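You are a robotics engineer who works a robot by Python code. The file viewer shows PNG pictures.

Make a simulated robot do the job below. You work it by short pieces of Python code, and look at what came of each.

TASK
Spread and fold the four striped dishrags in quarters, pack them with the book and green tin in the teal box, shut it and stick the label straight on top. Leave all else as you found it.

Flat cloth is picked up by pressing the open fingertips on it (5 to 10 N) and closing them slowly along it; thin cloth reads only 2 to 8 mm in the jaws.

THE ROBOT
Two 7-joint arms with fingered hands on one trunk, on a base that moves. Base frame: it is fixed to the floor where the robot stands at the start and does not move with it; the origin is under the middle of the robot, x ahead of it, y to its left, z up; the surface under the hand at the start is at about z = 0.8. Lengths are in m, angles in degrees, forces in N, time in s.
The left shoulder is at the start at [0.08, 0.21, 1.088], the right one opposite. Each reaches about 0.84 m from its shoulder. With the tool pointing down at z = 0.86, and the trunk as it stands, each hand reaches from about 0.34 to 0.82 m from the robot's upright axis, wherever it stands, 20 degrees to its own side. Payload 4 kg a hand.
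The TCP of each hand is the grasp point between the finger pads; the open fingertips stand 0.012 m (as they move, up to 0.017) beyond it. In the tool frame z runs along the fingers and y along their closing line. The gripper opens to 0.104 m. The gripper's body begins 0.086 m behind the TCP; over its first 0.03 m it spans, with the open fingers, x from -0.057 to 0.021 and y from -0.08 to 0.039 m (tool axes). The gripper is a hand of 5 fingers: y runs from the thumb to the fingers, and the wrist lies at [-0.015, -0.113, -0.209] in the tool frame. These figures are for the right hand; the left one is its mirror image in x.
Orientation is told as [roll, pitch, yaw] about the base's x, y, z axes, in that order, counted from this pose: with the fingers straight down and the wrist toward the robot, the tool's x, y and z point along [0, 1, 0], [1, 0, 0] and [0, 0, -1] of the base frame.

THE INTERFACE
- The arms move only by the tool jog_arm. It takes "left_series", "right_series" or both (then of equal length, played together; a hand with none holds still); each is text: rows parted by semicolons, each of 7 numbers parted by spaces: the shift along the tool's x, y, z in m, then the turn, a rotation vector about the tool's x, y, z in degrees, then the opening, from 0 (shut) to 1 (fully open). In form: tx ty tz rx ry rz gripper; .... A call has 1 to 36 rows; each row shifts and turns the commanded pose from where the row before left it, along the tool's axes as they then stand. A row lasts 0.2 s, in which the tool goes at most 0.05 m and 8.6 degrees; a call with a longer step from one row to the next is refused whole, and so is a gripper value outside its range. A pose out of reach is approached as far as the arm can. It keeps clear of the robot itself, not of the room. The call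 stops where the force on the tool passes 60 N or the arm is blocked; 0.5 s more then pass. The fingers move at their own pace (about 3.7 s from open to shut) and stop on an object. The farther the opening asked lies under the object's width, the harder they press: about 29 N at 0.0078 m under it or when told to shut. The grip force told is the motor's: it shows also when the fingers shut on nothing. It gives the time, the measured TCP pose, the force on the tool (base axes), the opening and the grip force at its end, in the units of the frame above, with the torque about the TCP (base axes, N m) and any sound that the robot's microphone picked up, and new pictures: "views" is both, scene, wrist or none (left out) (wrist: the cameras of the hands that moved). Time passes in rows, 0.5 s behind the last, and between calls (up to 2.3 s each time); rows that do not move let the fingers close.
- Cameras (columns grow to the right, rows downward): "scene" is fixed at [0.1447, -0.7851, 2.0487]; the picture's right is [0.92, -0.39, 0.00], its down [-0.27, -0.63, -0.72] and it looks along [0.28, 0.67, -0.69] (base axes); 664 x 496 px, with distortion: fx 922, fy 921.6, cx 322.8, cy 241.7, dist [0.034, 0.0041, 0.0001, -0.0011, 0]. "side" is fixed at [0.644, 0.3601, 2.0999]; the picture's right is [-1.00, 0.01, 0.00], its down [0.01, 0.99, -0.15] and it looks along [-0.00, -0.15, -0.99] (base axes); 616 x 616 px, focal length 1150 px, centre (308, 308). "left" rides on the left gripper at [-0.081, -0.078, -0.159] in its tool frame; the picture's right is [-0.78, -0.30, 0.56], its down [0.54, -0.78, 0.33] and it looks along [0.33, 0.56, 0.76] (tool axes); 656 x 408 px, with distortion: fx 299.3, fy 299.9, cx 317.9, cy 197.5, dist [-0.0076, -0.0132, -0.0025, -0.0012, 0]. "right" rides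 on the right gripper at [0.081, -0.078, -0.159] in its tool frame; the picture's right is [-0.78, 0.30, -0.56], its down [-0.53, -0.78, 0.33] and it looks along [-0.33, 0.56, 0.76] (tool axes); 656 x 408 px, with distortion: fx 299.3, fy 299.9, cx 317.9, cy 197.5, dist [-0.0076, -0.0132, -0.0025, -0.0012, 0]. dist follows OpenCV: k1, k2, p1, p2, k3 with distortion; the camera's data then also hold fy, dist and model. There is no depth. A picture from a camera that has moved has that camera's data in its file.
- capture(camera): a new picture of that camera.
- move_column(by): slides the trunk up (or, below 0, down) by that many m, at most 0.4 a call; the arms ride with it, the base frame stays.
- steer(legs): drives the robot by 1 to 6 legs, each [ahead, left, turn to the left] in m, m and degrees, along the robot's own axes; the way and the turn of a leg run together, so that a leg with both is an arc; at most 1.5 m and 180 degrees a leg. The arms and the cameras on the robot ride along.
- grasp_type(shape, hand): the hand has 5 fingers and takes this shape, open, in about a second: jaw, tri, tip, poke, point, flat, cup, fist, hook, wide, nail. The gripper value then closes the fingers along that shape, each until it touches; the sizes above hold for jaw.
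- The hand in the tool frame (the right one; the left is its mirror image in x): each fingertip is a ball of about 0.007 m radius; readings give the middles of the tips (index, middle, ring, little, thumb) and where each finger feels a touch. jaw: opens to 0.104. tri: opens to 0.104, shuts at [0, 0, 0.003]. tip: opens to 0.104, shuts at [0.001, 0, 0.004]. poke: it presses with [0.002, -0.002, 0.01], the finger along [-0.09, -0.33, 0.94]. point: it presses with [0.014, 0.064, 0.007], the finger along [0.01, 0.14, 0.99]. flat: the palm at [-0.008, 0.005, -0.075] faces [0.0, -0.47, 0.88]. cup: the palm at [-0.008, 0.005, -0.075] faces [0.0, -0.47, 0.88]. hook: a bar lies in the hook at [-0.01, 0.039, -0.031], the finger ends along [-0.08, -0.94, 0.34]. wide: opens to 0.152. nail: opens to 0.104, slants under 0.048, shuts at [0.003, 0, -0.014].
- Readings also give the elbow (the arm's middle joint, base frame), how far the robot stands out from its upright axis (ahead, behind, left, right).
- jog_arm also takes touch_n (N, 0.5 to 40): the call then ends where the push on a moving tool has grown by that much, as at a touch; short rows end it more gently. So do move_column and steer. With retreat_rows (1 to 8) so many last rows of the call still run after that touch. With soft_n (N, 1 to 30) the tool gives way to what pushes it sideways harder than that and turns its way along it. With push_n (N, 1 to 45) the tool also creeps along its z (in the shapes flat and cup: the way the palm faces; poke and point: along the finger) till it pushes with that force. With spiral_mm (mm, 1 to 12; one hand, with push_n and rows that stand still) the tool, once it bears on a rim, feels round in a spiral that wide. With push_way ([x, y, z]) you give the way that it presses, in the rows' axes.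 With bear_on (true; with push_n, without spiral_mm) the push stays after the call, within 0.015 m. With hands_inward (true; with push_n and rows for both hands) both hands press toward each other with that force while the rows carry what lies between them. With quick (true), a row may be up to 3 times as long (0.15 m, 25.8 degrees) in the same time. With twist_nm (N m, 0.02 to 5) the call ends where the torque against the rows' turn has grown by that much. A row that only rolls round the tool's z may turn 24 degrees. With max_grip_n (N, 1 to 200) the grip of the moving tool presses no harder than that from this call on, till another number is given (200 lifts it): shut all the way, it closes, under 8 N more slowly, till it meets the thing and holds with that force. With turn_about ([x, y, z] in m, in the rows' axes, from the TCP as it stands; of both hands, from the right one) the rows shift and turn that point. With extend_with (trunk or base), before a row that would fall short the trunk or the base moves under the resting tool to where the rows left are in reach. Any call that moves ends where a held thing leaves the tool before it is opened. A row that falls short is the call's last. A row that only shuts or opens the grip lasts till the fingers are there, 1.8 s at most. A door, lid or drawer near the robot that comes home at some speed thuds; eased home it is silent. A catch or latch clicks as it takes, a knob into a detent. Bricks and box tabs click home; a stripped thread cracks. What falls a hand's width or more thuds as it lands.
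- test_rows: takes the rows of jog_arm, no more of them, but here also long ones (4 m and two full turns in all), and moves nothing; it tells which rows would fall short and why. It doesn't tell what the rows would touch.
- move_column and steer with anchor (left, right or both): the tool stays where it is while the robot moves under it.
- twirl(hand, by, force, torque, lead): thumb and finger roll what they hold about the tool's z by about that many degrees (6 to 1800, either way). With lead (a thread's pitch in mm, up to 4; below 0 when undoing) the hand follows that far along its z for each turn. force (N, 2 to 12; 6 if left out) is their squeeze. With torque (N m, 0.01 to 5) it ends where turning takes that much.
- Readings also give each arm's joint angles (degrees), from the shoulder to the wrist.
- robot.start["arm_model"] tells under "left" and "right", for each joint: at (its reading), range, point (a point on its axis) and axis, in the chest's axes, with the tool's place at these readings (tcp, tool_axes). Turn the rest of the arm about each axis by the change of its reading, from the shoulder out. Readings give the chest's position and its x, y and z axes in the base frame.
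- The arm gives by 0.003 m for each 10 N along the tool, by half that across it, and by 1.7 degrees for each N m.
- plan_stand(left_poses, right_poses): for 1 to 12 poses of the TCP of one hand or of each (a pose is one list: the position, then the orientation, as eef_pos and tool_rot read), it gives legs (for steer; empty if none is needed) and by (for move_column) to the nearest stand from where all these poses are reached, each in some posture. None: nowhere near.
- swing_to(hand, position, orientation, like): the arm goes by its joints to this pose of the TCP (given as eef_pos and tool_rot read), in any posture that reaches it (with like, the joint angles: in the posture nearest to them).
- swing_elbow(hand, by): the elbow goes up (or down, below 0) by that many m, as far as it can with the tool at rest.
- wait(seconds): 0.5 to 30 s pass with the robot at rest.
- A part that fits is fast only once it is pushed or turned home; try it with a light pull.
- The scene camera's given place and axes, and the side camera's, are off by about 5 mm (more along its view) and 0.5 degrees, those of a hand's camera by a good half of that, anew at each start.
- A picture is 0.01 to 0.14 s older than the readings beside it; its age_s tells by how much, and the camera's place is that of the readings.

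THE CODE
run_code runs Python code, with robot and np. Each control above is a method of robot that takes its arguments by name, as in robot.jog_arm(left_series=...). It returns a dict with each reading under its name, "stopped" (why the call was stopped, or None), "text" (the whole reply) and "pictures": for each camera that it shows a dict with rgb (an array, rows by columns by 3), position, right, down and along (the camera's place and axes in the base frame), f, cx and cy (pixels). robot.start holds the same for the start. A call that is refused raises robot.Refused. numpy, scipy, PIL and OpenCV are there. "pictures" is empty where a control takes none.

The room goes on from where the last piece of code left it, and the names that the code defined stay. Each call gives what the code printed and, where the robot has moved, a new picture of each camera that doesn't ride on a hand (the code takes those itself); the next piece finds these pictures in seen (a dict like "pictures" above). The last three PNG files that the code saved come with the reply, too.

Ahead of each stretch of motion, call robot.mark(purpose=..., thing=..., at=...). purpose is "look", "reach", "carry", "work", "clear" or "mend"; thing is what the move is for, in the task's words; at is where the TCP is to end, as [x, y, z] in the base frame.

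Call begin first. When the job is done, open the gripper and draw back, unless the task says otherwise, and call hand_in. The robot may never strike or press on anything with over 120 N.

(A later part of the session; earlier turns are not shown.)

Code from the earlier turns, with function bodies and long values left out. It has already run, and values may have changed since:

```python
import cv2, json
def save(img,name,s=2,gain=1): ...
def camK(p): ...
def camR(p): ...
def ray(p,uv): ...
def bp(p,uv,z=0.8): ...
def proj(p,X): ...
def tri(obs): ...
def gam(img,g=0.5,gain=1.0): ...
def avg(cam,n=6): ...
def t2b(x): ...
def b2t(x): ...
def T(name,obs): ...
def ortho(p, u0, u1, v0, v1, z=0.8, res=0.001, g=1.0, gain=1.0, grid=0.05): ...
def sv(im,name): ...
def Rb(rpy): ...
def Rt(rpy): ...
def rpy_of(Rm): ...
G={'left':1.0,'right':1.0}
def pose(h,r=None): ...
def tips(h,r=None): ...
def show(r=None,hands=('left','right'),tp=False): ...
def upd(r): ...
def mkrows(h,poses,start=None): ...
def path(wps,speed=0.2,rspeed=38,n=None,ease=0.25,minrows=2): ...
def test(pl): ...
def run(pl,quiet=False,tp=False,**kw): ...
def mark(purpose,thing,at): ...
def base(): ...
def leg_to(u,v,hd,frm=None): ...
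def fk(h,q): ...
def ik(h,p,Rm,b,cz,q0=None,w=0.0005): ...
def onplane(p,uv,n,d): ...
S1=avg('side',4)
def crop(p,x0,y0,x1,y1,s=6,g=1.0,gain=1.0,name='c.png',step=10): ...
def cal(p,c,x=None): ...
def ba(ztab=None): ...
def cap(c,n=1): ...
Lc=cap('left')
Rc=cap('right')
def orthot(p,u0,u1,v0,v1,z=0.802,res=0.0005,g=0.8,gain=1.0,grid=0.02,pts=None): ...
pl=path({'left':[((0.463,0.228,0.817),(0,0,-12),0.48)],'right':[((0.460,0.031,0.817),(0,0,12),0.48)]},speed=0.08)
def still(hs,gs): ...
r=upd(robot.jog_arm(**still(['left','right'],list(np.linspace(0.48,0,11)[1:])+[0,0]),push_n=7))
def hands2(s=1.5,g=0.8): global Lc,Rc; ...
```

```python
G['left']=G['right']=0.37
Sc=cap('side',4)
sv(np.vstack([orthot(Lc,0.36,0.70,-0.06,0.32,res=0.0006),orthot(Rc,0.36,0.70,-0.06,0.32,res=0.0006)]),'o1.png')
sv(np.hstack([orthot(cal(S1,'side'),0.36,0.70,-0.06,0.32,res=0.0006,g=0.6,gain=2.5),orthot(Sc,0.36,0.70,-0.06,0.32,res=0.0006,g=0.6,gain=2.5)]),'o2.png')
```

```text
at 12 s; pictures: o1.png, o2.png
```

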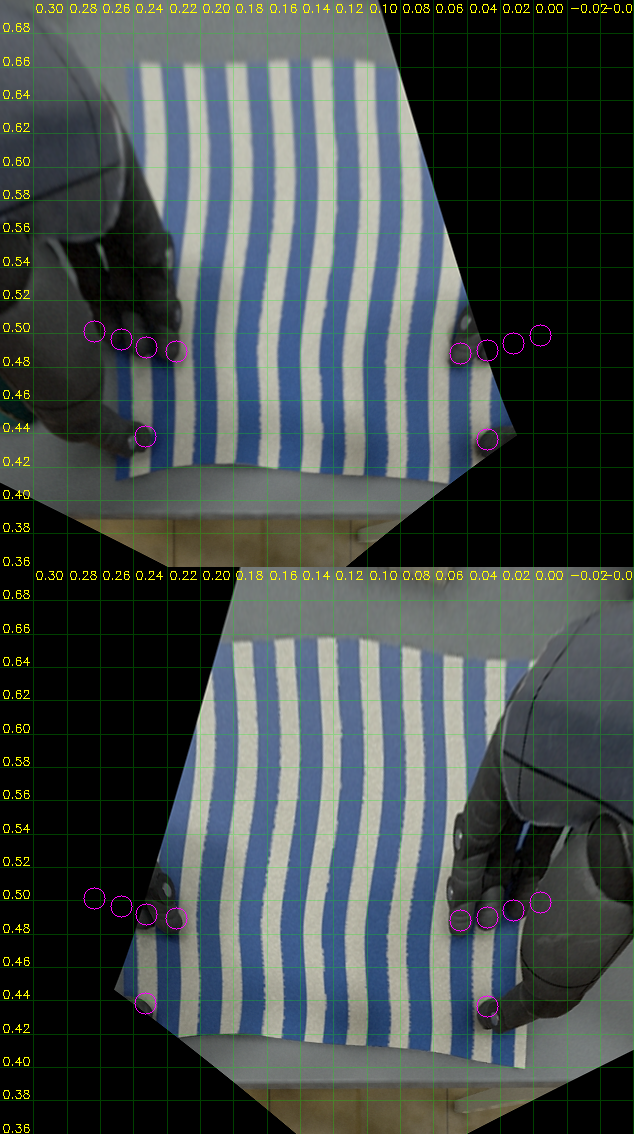

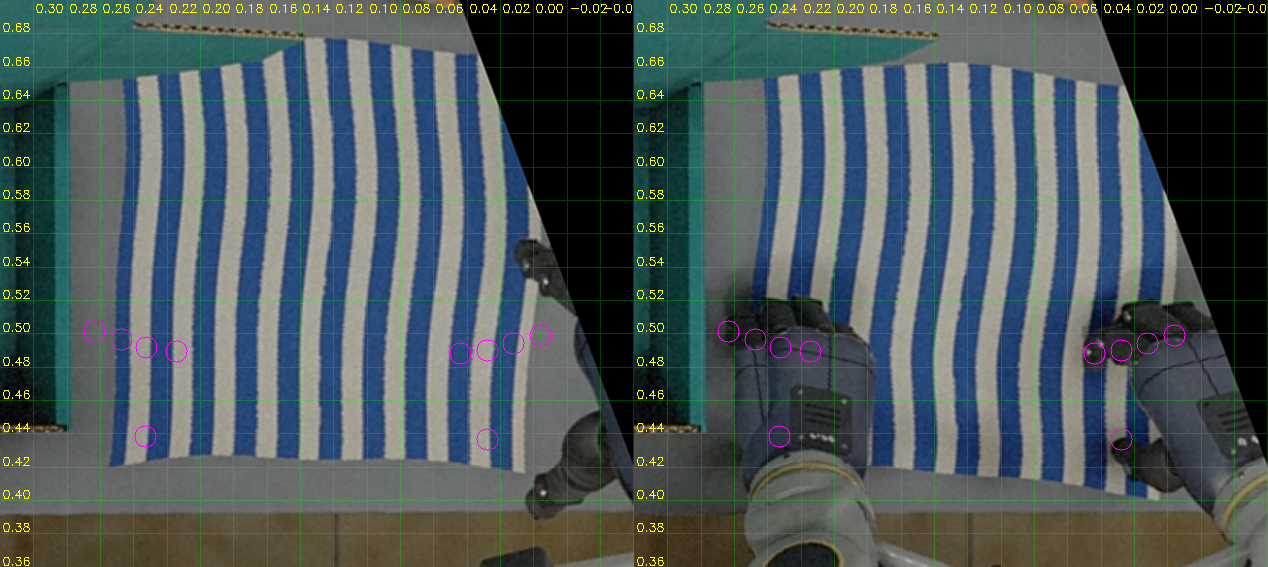

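```python
r=upd(robot.jog_arm(**still(['left','right'],[0.37]*3+list(np.linspace(0.37,0,11)[1:])+[0,0]),push_n=8)); show(tp=True)
hands2()
```

```text
t 17.9 stopped: None | base [-0.0199  0.1157] 0.1 chest z 1.2295
  left [0.4624 0.2237 0.8125] [ -0.6  -0.7 -12.3] F [-1.2 -3.3  8.6] w 0.0045 gf 28.8 q [  52   49 -105   98   18  -58   52] elb [0.19 0.52 1.04]
    tips [[0.4713, 0.2194, 0.809], [0.4723, 0.2329, 0.812], [0.4731, 0.2491, 0.8124], [0.4784, 0.2641, 0.8249], [0.4635, 0.2254, 0.8135]]
  right [0.4621 0.0328 0.8115] [ 0.1 -0.8 12.4] F [1.7 0.1 7.9] w 0.0053 gf 28.8 q [  42   58 -110   97   19  -57   66] elb [ 0.24 -0.28  1.08]
    tips [[0.468, 0.0452, 0.8087], [0.4736, 0.0241, 0.8085], [0.474, 0.0083, 0.8114], [0.4784, -0.0078, 0.8238], [0.4589, 0.0352, 0.8119]]
  > left_mean force: [-0.29, -0.69, 7.94]
  > right_mean force: [1.05, 0.82, 7.9]
  > left joints allow a turn about the tool's z of: [40.0, -140.0]
  > right joints allow a turn about the tool's z of: [140.0, -40.0]
at 18 s; pictures: scene, side, hands.png
```

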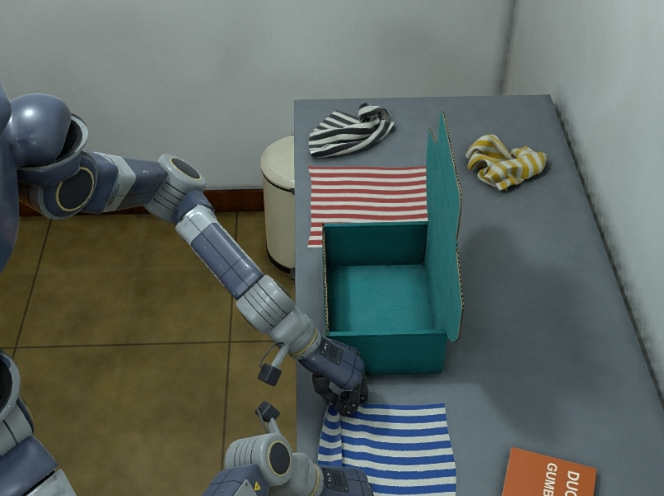

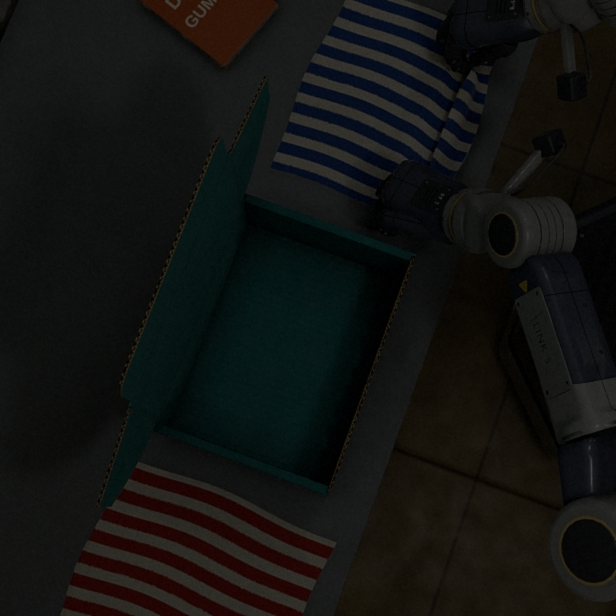

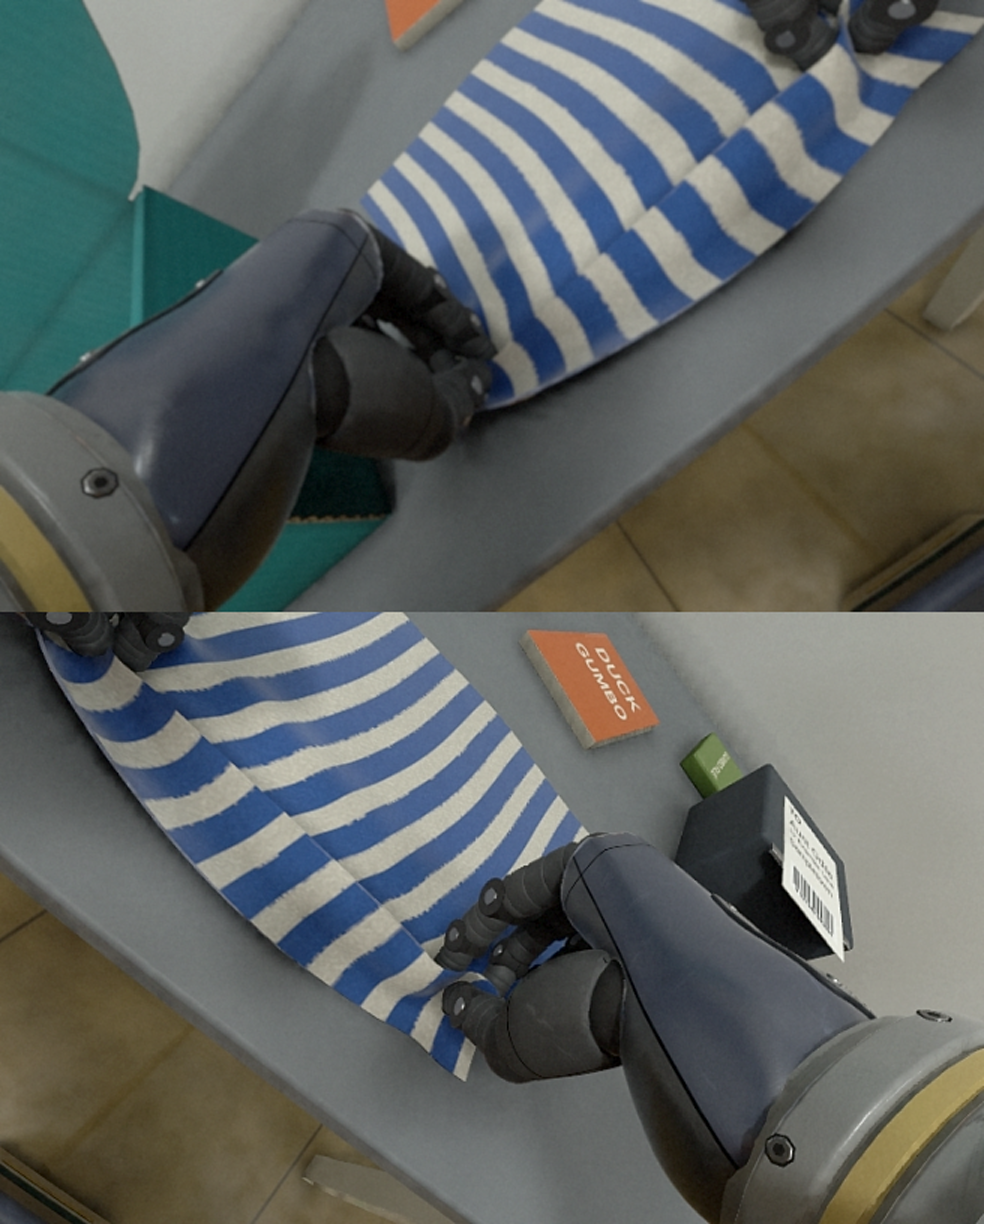

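```python
mark('mend','blue striped dishrag',(0.442,0.226,0.813))
pl={}
for h in ('left','right'):
    p,Rm=pose(h)
    pl[h]=[(p+np.array([-0.022*s,0,0]),Rm,0.04+0.44*s) for s in np.linspace(0,1,10)[1:]]
    pl[h].append(pl[h][-1])
r=run(pl,tp=True,push_n=3)
hands2(1.2)
Sc=cap('side',4)
sv(np.hstack([orthot(Lc,0.34,0.70,-0.06,0.32,res=0.0008),orthot(Rc,0.34,0.70,-0.06,0.32,res=0.0008),orthot(Sc,0.34,0.70,-0.06,0.32,res=0.0008,g=0.6,gain=2.5)]),'o1.png')
```

```text
t 20.6 stopped: None | base [-0.0199  0.1158] 0.1 chest z 1.2294
  left [0.4408 0.2276 0.8122] [ -0.1  -0.3 -12. ] F [-0.9  0.5  2.1] w 0.0367 gf 7.9 q [  56   48 -108  103   16  -60   53] elb [0.17 0.52 1.03]
    tips [[0.4594, 0.2172, 0.81], [0.4713, 0.2329, 0.8092], [0.472, 0.249, 0.8122], [0.4774, 0.264, 0.8243], [0.4249, 0.23, 0.8115]]
  right [0.4396 0.0325 0.8128] [-0.1 -0.2 12.4] F [ 1.3 -1.   3.7] w 0.0487 gf 0.1 q [  44   56 -112  101   17  -60   68] elb [ 0.23 -0.29  1.07]
    tips [[0.4698, 0.0453, 0.8093], [0.4742, 0.0289, 0.8086], [0.4776, 0.0125, 0.8133], [0.4833, -0.0014, 0.825], [0.4085, 0.0265, 0.8094]]
  > left joints allow a turn about the tool's z of: [40.0, -80.0]
  > right joints allow a turn about the tool's z of: [130.0, -50.0]
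  off goal left [ 0.0004  0.0039 -0.0003]
at 21 s; pictures: scene, side, hands.png, o1.png
```

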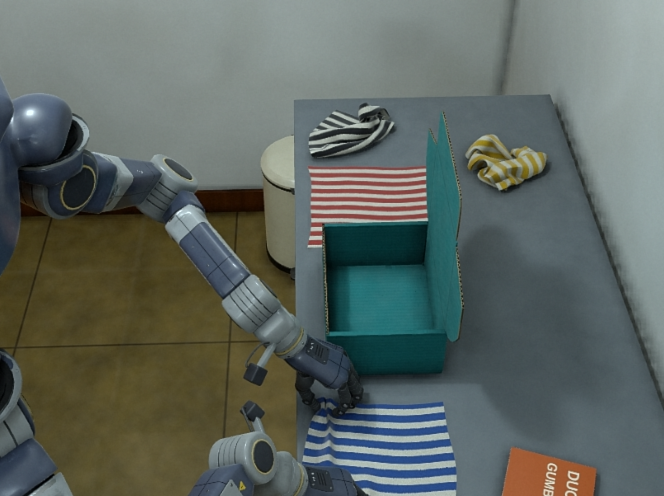

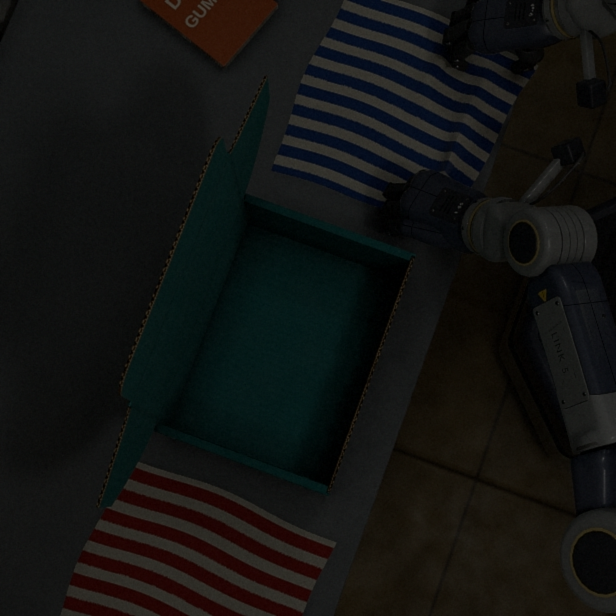

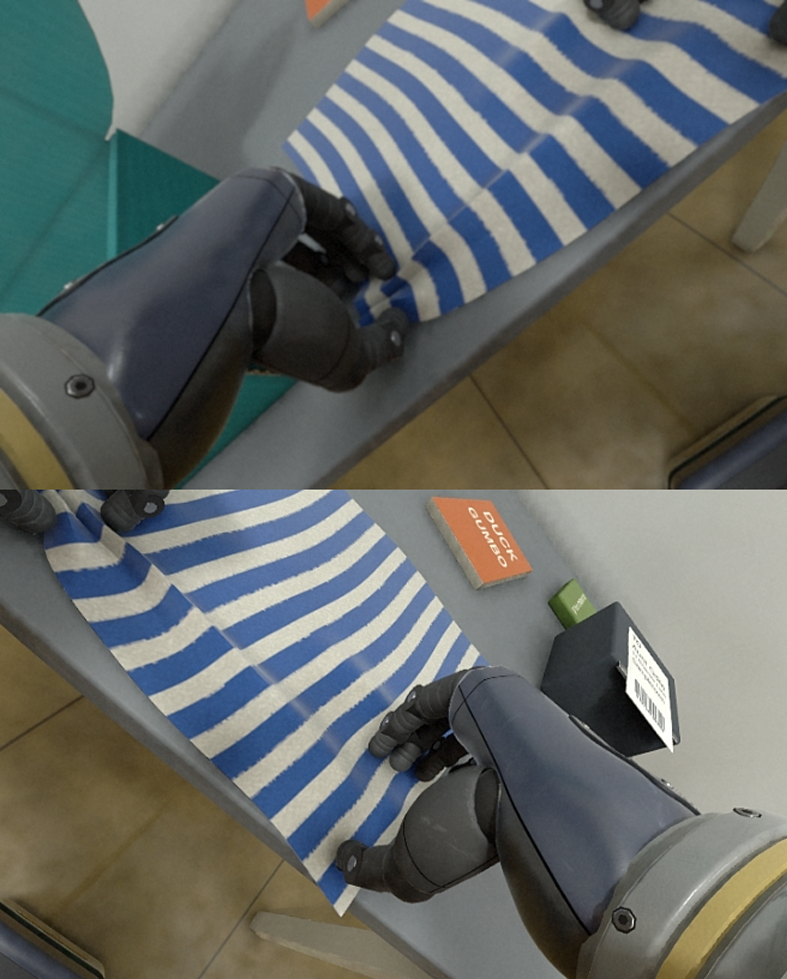

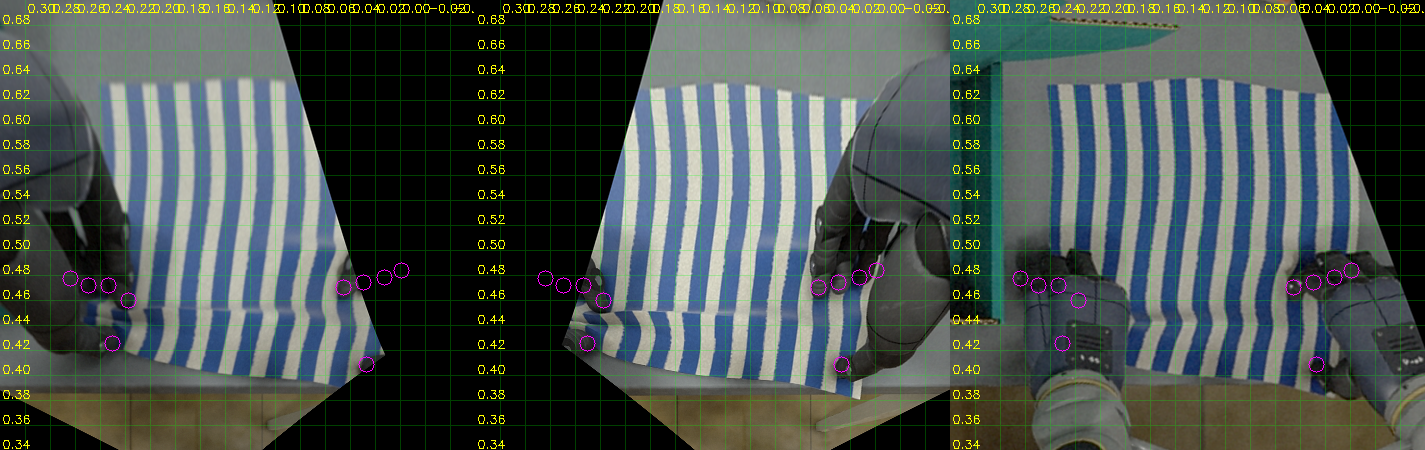

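```python
mark('reach','blue striped dishrag',(0.507,0.217,0.815))
pl=path({'left':[((0.438,0.2276,0.83),None,0.48),((0.465,0.222,0.848),None,0.46),((0.507,0.217,0.84),(0,0,-11),0.42)],
         'right':[((0.44,0.0325,0.83),None,0.48),((0.462,0.029,0.848),None,0.46),((0.499,0.025,0.84),(0,0,11),0.42)]},speed=0.08)
run(pl,tp=True)
def views3(u0,u1,v0,v1,res=0.0008,z=0.802,fixed='side',name='o1.png',grid=0.05):
    global Lc,Rc,Sc
    Lc=cap('left');Rc=cap('right');Sc=cap(fixed,3)
    g=(0.6,2.5) if fixed=='side' else (0.8,1)
    sv(np.hstack([orthot(Lc,u0,u1,v0,v1,z,res,grid=grid),orthot(Rc,u0,u1,v0,v1,z,res,grid=grid),orthot(Sc,u0,u1,v0,v1,z,res,g=g[0],gain=g[1],grid=grid)]),name)
views3(0.34,0.70,-0.04,0.30,res=0.0007)
```

```text
t 22.8 stopped: None | base [-0.0199  0.1158] 0.1 chest z 1.2286
  left [0.5071 0.2167 0.8399] [ -0.1   0.3 -11.2] F [-1.1  1.9  0.3] w 0.0445 gf 0.1 q [ 42  53 -94  93  26 -62  49] elb [0.23 0.5  1.05]
    tips [[0.5341, 0.205, 0.8358], [0.5382, 0.2224, 0.8357], [0.5421, 0.2389, 0.8394], [0.5476, 0.2514, 0.8519], [0.4782, 0.2223, 0.8377]]
  right [0.4987 0.0246 0.8383] [-0.2 -0.1 11.1] F [-1.5 -0.4  0.4] w 0.0445 gf 0.0 q [  39   62 -104   94   28  -58   62] elb [ 0.26 -0.28  1.09]
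    tips [[0.5258, 0.0363, 0.8345], [0.5294, 0.0191, 0.835], [0.5339, 0.0028, 0.8386], [0.5391, -0.0108, 0.8505], [0.4698, 0.0189, 0.835]]
  > left joints allow a turn about the tool's z of: [170.0, -160.0]
  > right joints allow a turn about the tool's z of: [150.0, -30.0]
at 23 s; pictures: scene, side, o1.png
```

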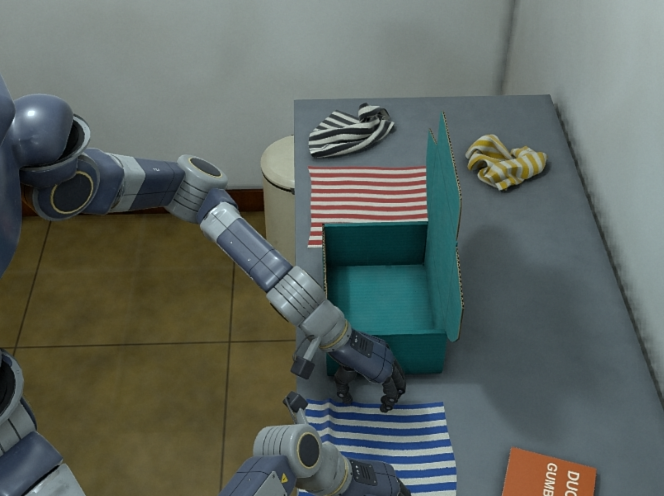

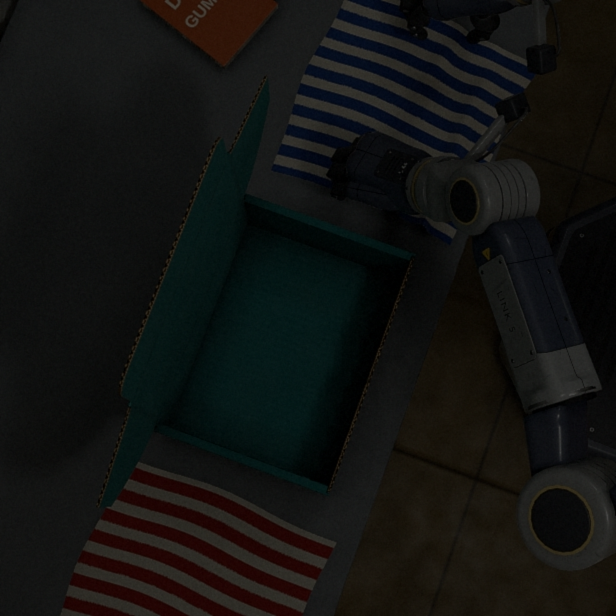

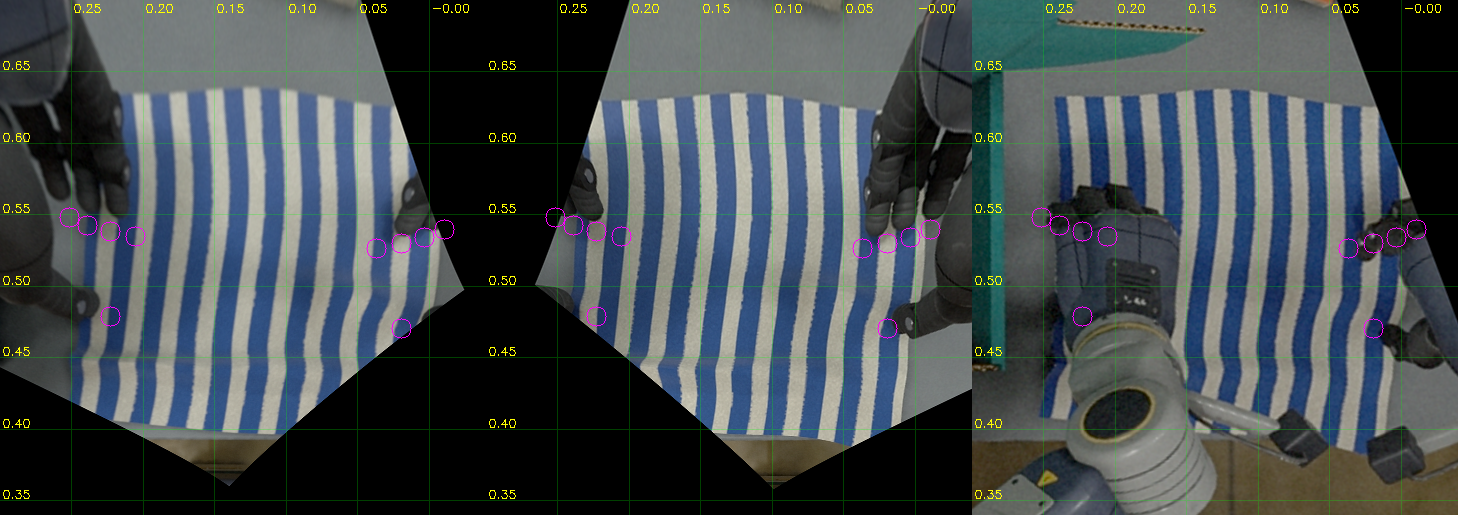

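```python
def pinch(hs,g0,force=8,n=7,pre=3):
    gs=[g0]*pre+list(np.linspace(g0,0,n+1)[1:])+[0]
    r=upd(robot.jog_arm(**still(hs,gs),push_n=force))
    if r['stopped'] and 'left the tool' in r['stopped']:
        print('note:',r['stopped'],[r[h+'_grip_width'] for h in hs])
        g1=min(r[h+'_grip_width'] for h in hs)/0.104
        r=upd(robot.jog_arm(**still(hs,[g1]*2+list(np.linspace(g1,0,n+1)[1:])+[0]),push_n=force))
    show(r,hands=hs,tp=True); return r
pl=path({'left':[((0.507,0.217,0.814),(0,0,-11),0.42)],'right':[((0.499,0.026,0.814),(0,0,11),0.42)]},speed=0.06)
run(pl)
pinch(('left','right'),0.42)
hands2(1.2)
views3(0.34,0.70,-0.04,0.30,res=0.0007)
```

```text
t 23.7 stopped: None | base [-0.0199  0.1158] 0.1 chest z 1.2289
  left [0.5072 0.2167 0.8135] [ -0.1  -0.2 -10.7] F [0.2 1.6 0.5] w 0.0445 gf 0.0 q [ 42  51 -97  90  22 -58  51] elb [0.22 0.5  1.04]
  right [0.4984 0.0262 0.8143] [ 0.2 -0.1 10.8] F [-0.1 -0.8  0.2] w 0.0445 gf 0.0 q [  39   59 -105   91   25  -56   62] elb [ 0.25 -0.27  1.08]
  > left joints allow a turn about the tool's z of: [150.0, -160.0]
  > right joints allow a turn about the tool's z of: [160.0, -30.0]
t 27.8 stopped: None | base [-0.0199  0.1158] 0.1 chest z 1.2289
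  left [0.508  0.2176 0.8118] [  0.   -0.8 -10.7] F [-1.1  3.2  9.1] w 0.0104 gf 28.8 q [ 43  50 -97  89  22 -57  50] elb [0.22 0.5  1.04]
    tips [[0.5182, 0.2075, 0.809], [0.5193, 0.2265, 0.8104], [0.5208, 0.2428, 0.8115], [0.5257, 0.2584, 0.8237], [0.506, 0.2133, 0.8127]]
  right [0.499  0.0254 0.8113] [ 0.3 -0.6 10.8] F [-1.  -2.7  9.5] w 0.0104 gf 28.8 q [  39   58 -105   90   24  -55   62] elb [ 0.25 -0.27  1.08]
    tips [[0.5107, 0.0359, 0.8083], [0.5108, 0.0161, 0.8098], [0.5136, -0.0006, 0.8108], [0.5179, -0.0142, 0.8234], [0.4978, 0.0281, 0.8122]]
  > left_mean force: [0.3, 1.35, 7.63]
  > right_mean force: [-0.09, -0.92, 7.36]
  > left joints allow a turn about the tool's z of: [40.0, -160.0]
  > right joints allow a turn about the tool's z of: [160.0, -30.0]
at 28 s; pictures: scene, side, hands.png, o1.png
```

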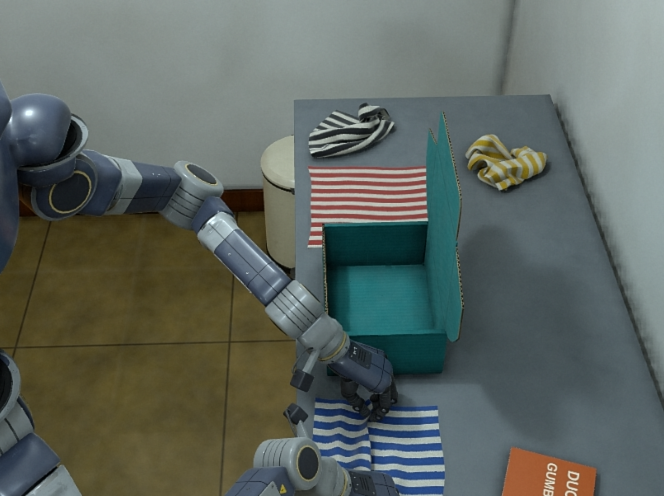

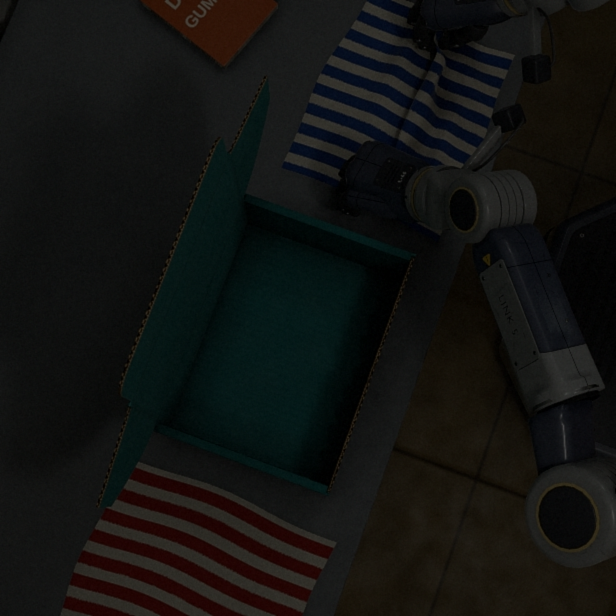

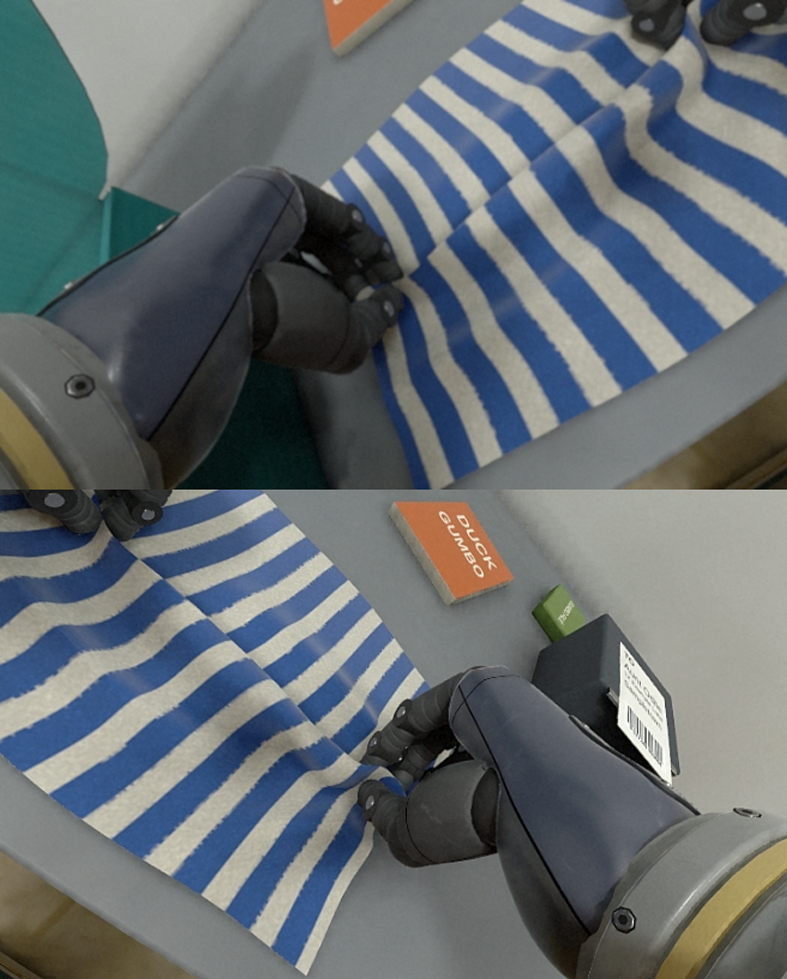

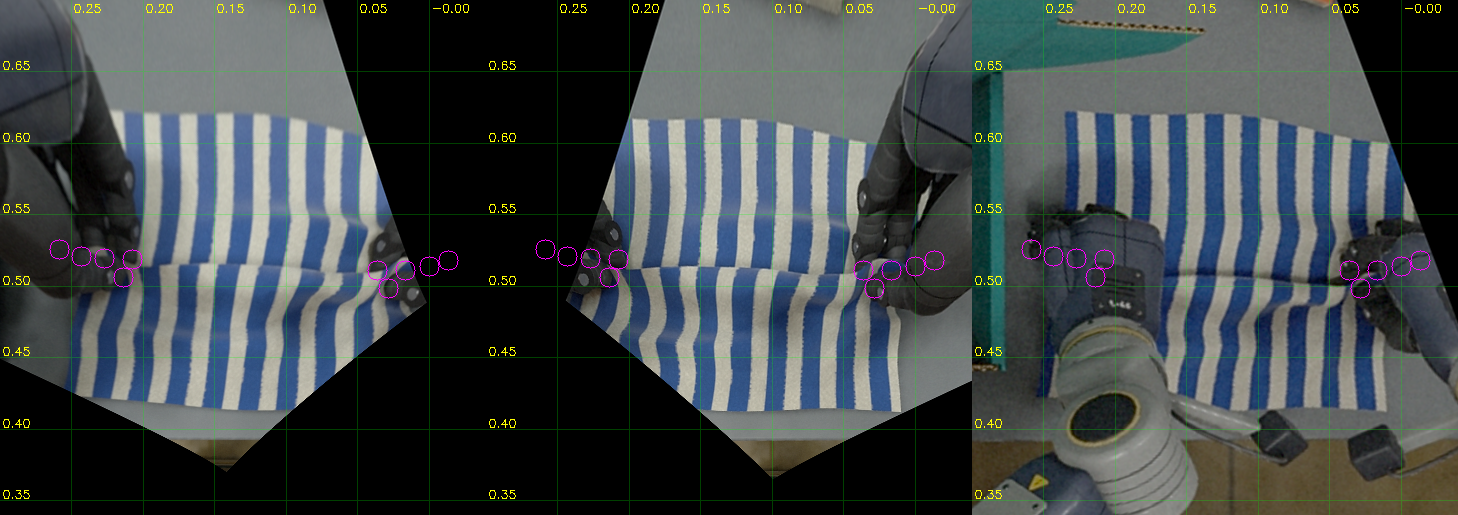

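```python
mark('work','fold the blue striped dishrag in half',(0.445,0.215,0.935))
pl=path({'left':[((0.505,0.217,0.85),(0,0,-10),0),((0.48,0.216,0.905),(0,0,-9),0),((0.445,0.215,0.935),(0,0,-8),0)],
         'right':[((0.498,0.024,0.85),(0,0,10),0),((0.477,0.022,0.905),(0,0,9),0),((0.445,0.020,0.935),(0,0,8),0)]},speed=0.09)
run(pl,tp=True)
hands2(1.3)
```

```text
t 30.4 stopped: None | base [-0.0199  0.1158] 0.1 chest z 1.2283
  left [0.4449 0.2121 0.9322] [-0.1  0.4 -8.5] F [-0.2 -2.4 -1. ] w 0.0028 gf 29.2 q [ 44  58 -90 114  30 -82  57] elb [0.23 0.52 1.07]
    tips [[0.4552, 0.2038, 0.9278], [0.455, 0.2243, 0.9292], [0.4521, 0.2384, 0.9323], [0.4581, 0.2536, 0.9443], [0.4553, 0.2117, 0.9361]]
  right [0.4452 0.0223 0.9321] [0.1 0.3 8.5] F [ 0.   4.1 -1.4] w 0.0053 gf 28.8 q [ 42  69 -97 113  35 -76  66] elb [ 0.25 -0.3   1.12]
    tips [[0.4607, 0.0265, 0.928], [0.4521, 0.0116, 0.9313], [0.4555, -0.0046, 0.9322], [0.4601, -0.0191, 0.9439], [0.4491, 0.026, 0.9341]]
  > left joints allow a turn about the tool's z of: [220.0, -110.0]
  > right joints allow a turn about the tool's z of: [110.0, -220.0]
  off goal left [-0.0001 -0.0029 -0.0028]
  off goal right [ 0.0002  0.0023 -0.0029]
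at 31 s; pictures: scene, side, hands.png
```

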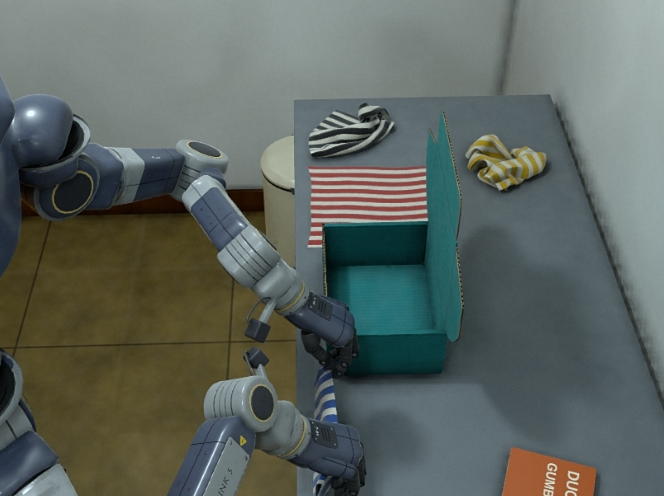

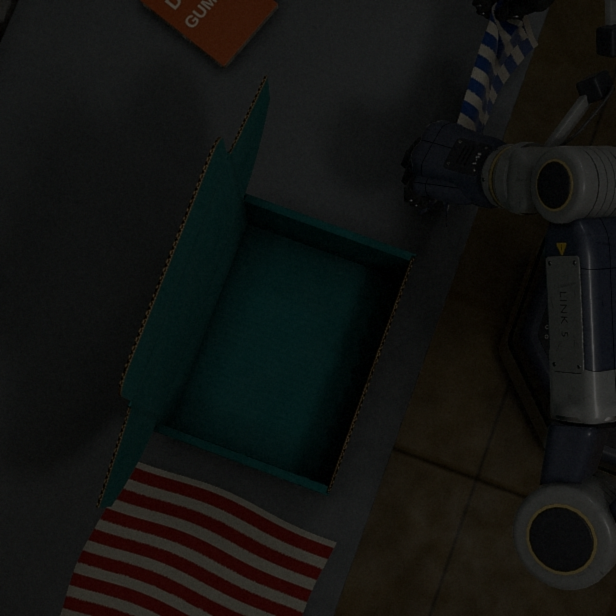

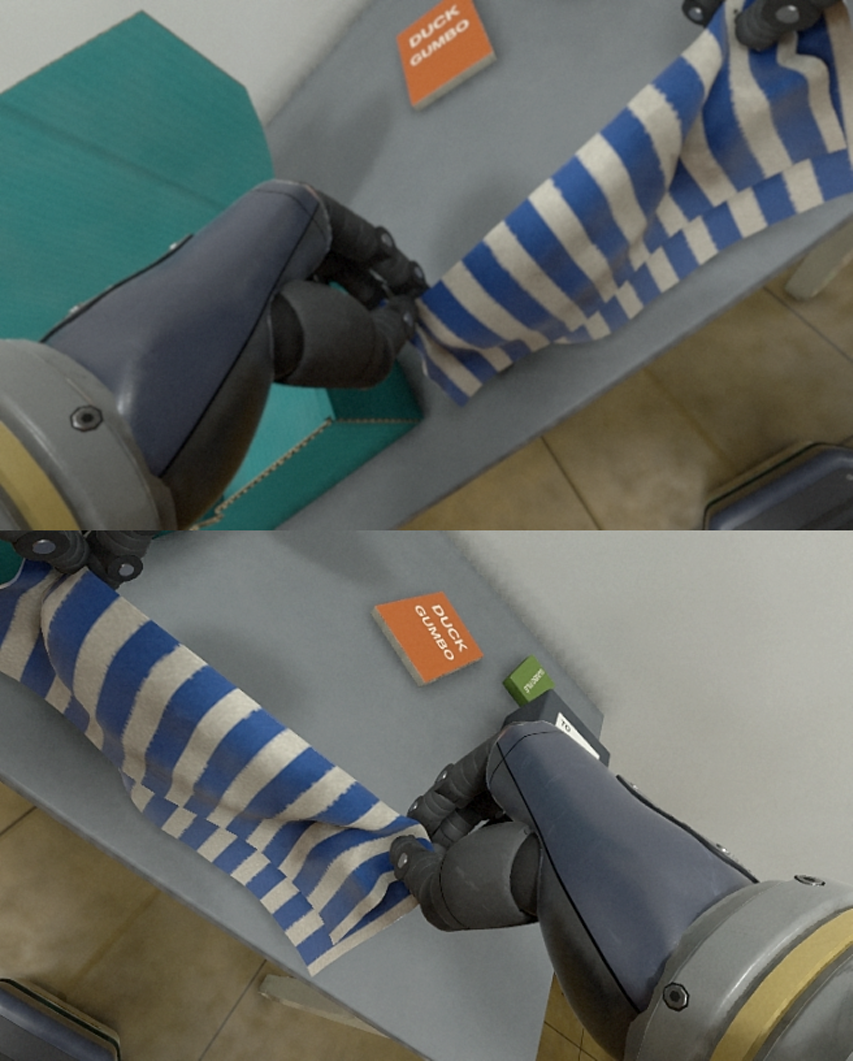

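```python
def vortho(p,u,v0,v1,z0,z1,res=0.0005,g=0.8,gain=1,grid=0.02):
    zs=np.arange(z1,z0,-res);vs=np.arange(v1,v0,-res)
    VV,ZZ=np.meshgrid(vs,zs)
    X=t2b(np.c_[np.full(VV.size,u),VV.ravel(),ZZ.ravel()])
    uv=proj(p,X).reshape(len(zs),len(vs),2).astype(np.float32)
    im=np.ascontiguousarray(cv2.remap(gam(p['rgb'],g,gain),uv[...,0],uv[...,1],cv2.INTER_CUBIC)); ov=im.copy()
    for z in np.arange(np.ceil(z0/grid)*grid,z1,grid):
        r=int(round((z1-z)/res)); cv2.line(ov,(0,r),(im.shape[1],r),(0,255,0),1)
        for I in (im,ov): cv2.putText(I,'%.2f'%z,(2,r-2),0,0.4,(255,255,0),1)
    for v in np.arange(np.ceil(v0/grid)*grid,v1,grid):
        c=int(round((v1-v)/res)); cv2.line(ov,(c,0),(c,im.shape[0]),(0,255,0),1)
        for I in (im,ov): cv2.putText(I,'%.2f'%v,(c+2,12),0,0.35,(255,255,0),1)
    return cv2.addWeighted(im,0.75,ov,0.25,0)
sv(np.hstack([vortho(Lc,0.448,-0.04,0.28,0.76,0.98),vortho(Rc,0.448,-0.04,0.28,0.76,0.98)]),'o1.png')
crop(Rc,0,0,360,360,s=3,g=0.8,name='c.png',step=20)
crop(Lc,296,0,656,360,s=3,g=0.8,name='c2.png',step=20);
```

```text
at 31 s; pictures: o1.png, c.png, c2.png
```

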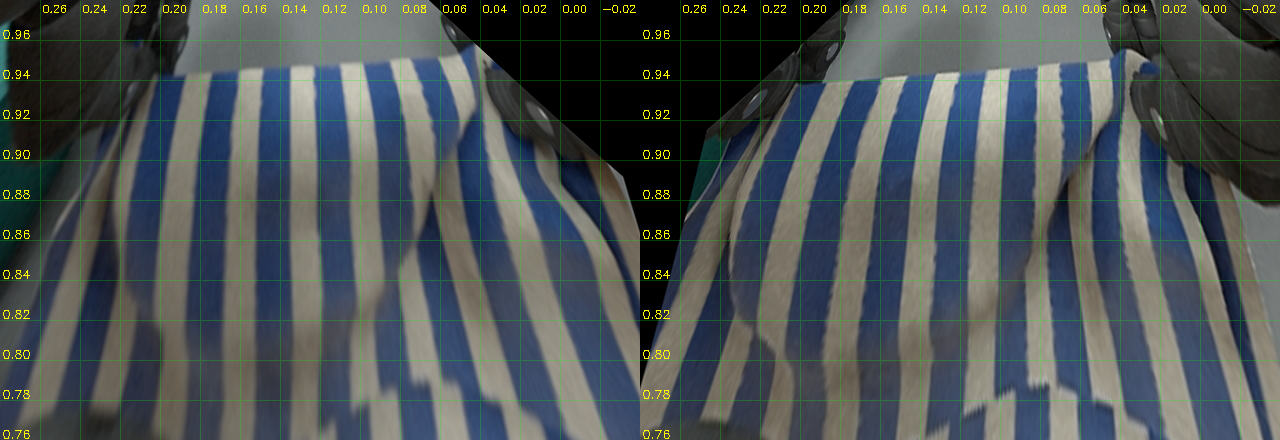

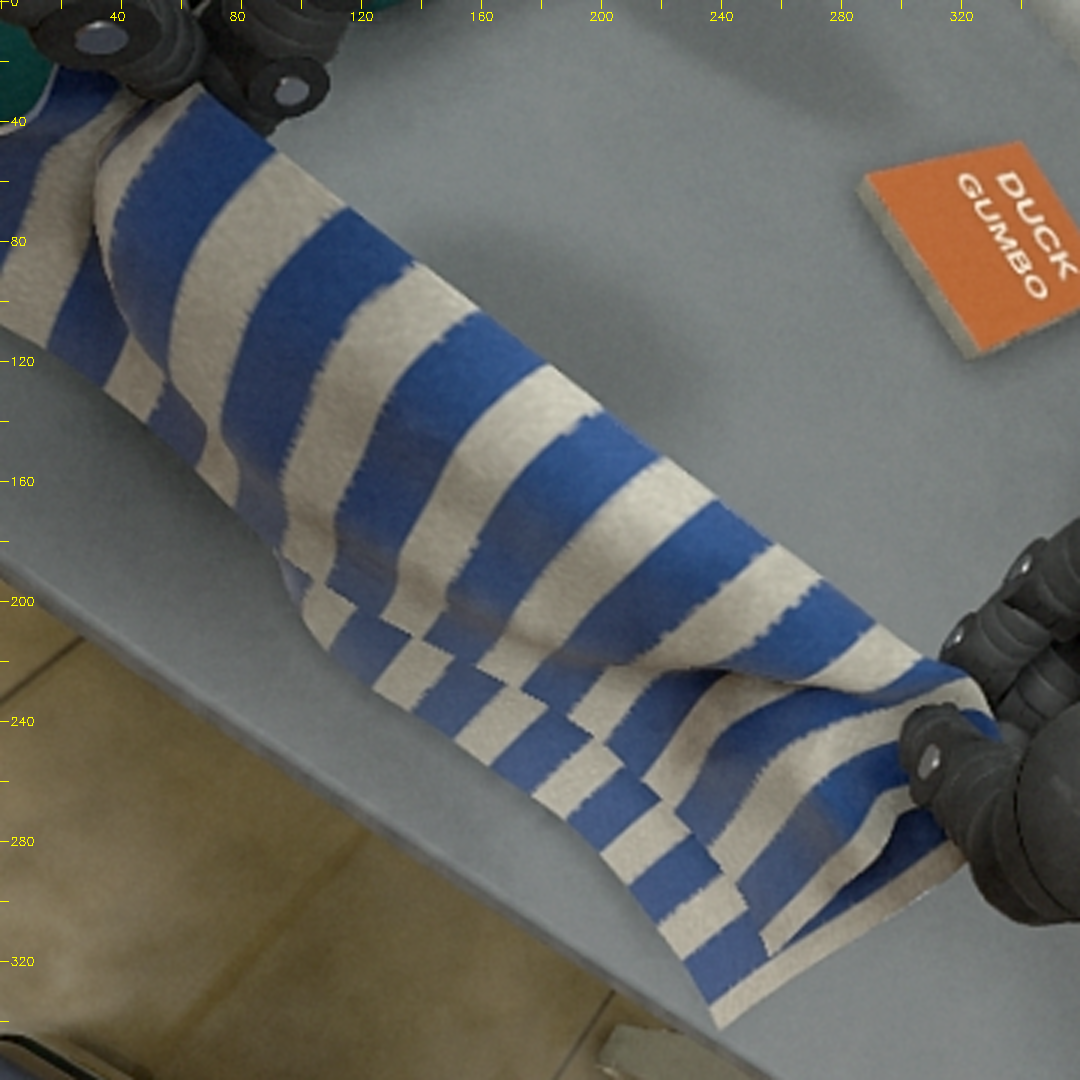

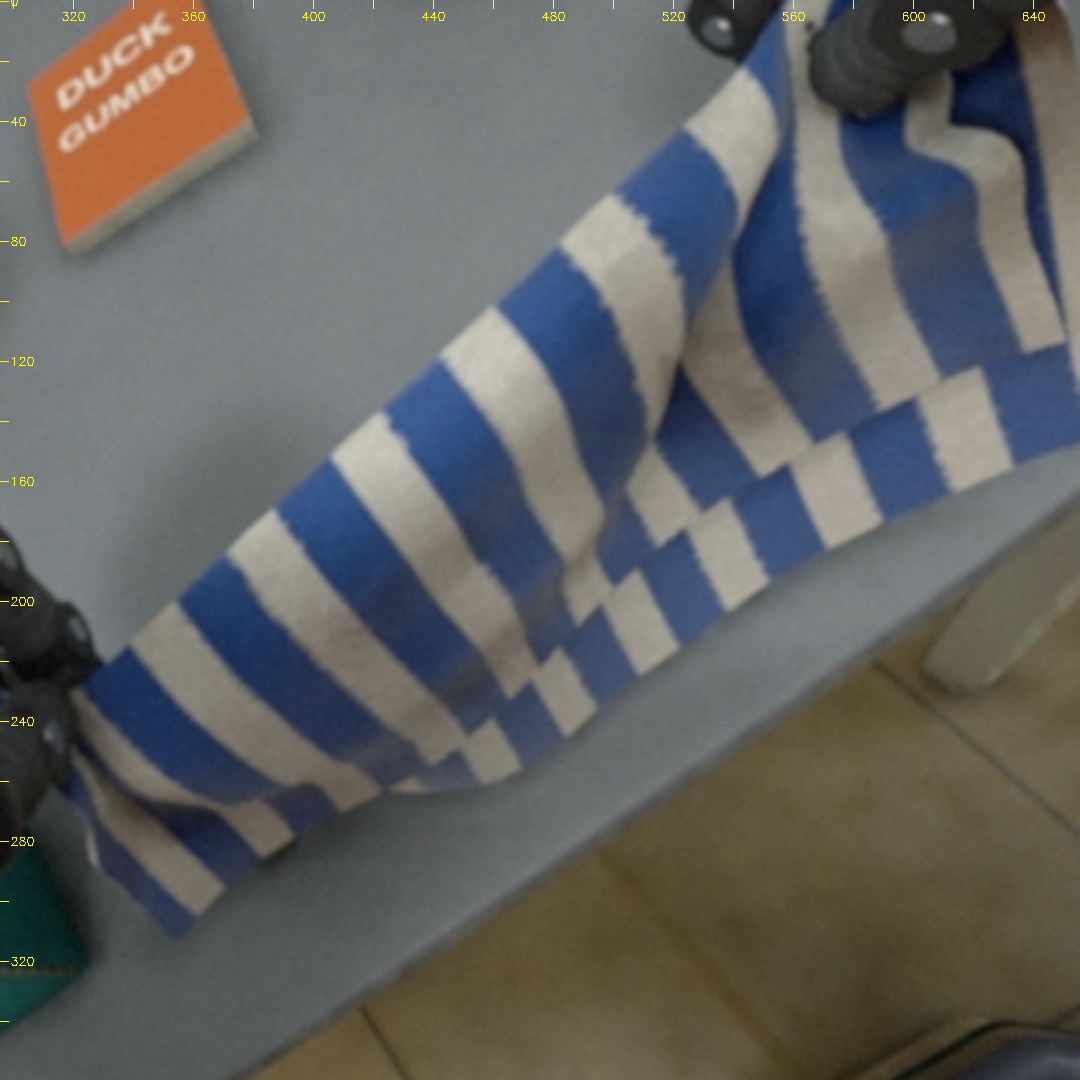

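```python
def TT(name,*obs):
    X,e=tri([(p,np.array(uv,float)) for p,uv in obs]); print(name,b2t(X),[x.tolist() for x in e]); return b2t(X)
for a,b in [((227,321),(633,156)),((209,296),(590,173)),((188,273),(552,193)),((163,255),(522,215)),((137,237),(495,235)),((109,217),(469,256))]: TT('far',(Rc,a),(Lc,b))
for a,b in [((255,317),(651,114)),((245,294),(609,125)),((224,271),(567,147)),((198,245),(528,172)),((170,228),(499,196)),((139,212),(474,225)),((16,116),(371,296))]: TT('near',(Rc,a),(Lc,b))
```

```text
far [0.4011 0.0184 0.8224] [[0.3, -0.5], [0.6, 0.4]]
far [0.41   0.0427 0.8186] [[0.4, -0.5], [0.5, 0.4]]
far [0.4167 0.068  0.8112] [[0.0, -0.1], [0.1, 0.1]]
far [0.4184 0.0937 0.8037] [[-0.1, 0.1], [-0.1, -0.1]]
far [0.4188 0.1197 0.8007] [[-0.1, 0.1], [-0.1, -0.1]]
far [0.4189 0.1475 0.7968] [[-0.9, 0.8], [-0.7, -0.8]]
near [0.4058 0.0141 0.8674] [[0.0, -0.1], [0.1, 0.1]]
near [0.4176 0.028  0.8596] [[0.4, -0.6], [0.7, 0.6]]
near [0.4245 0.0508 0.8536] [[0.7, -0.9], [1.1, 0.9]]
near [0.4275 0.079  0.8549] [[0.1, -0.1], [0.1, 0.1]]
near [0.4274 0.1029 0.85  ] [[0.6, -0.7], [0.7, 0.6]]
near [0.4268 0.1286 0.8345] [[-0.3, 0.3], [-0.3, -0.3]]
near [0.429  0.2323 0.8358] [[0.4, -0.3], [0.2, 0.3]]
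at 31 s; pictures: none, as the robot has not moved
```

```python
pl=path({'left':[((0.47,0.2105,0.925),None,0),((0.495,0.2105,0.915),None,0),((0.478,0.2105,0.909),None,0),((0.458,0.2105,0.903),None,0)],
         'right':[((0.472,0.024,0.917),None,0),((0.50,0.024,0.90),None,0),((0.485,0.024,0.892),None,0),((0.465,0.024,0.886),None,0)]},speed=0.06)
run(pl)
hands2(1.3)
crop(Rc,0,0,360,360,s=3,g=0.8,name='c.png',step=20)
crop(Lc,296,0,656,360,s=3,g=0.8,name='c2.png',step=20);
```

```text
t 34.4 stopped: None | base [-0.0199  0.1158] 0.1 chest z 1.2289
  left [0.4586 0.2115 0.9028] [-0.1  0.6 -8. ] F [-0.4 -1.8  0.3] w 0.0028 gf 29.3 q [ 44  55 -92 108  26 -77  56] elb [0.23 0.51 1.06]
  right [0.4647 0.0239 0.8864] [0.2 0.3 8.1] F [-0.4  2.  -0.9] w 0.0053 gf 28.7 q [  42   64 -101  106   29  -70   65] elb [ 0.25 -0.29  1.1 ]
  > left joints allow a turn about the tool's z of: [210.0, -120.0]
  > right joints allow a turn about the tool's z of: [120.0, -210.0]
at 34 s; pictures: scene, side, hands.png, c.png, c2.png
```

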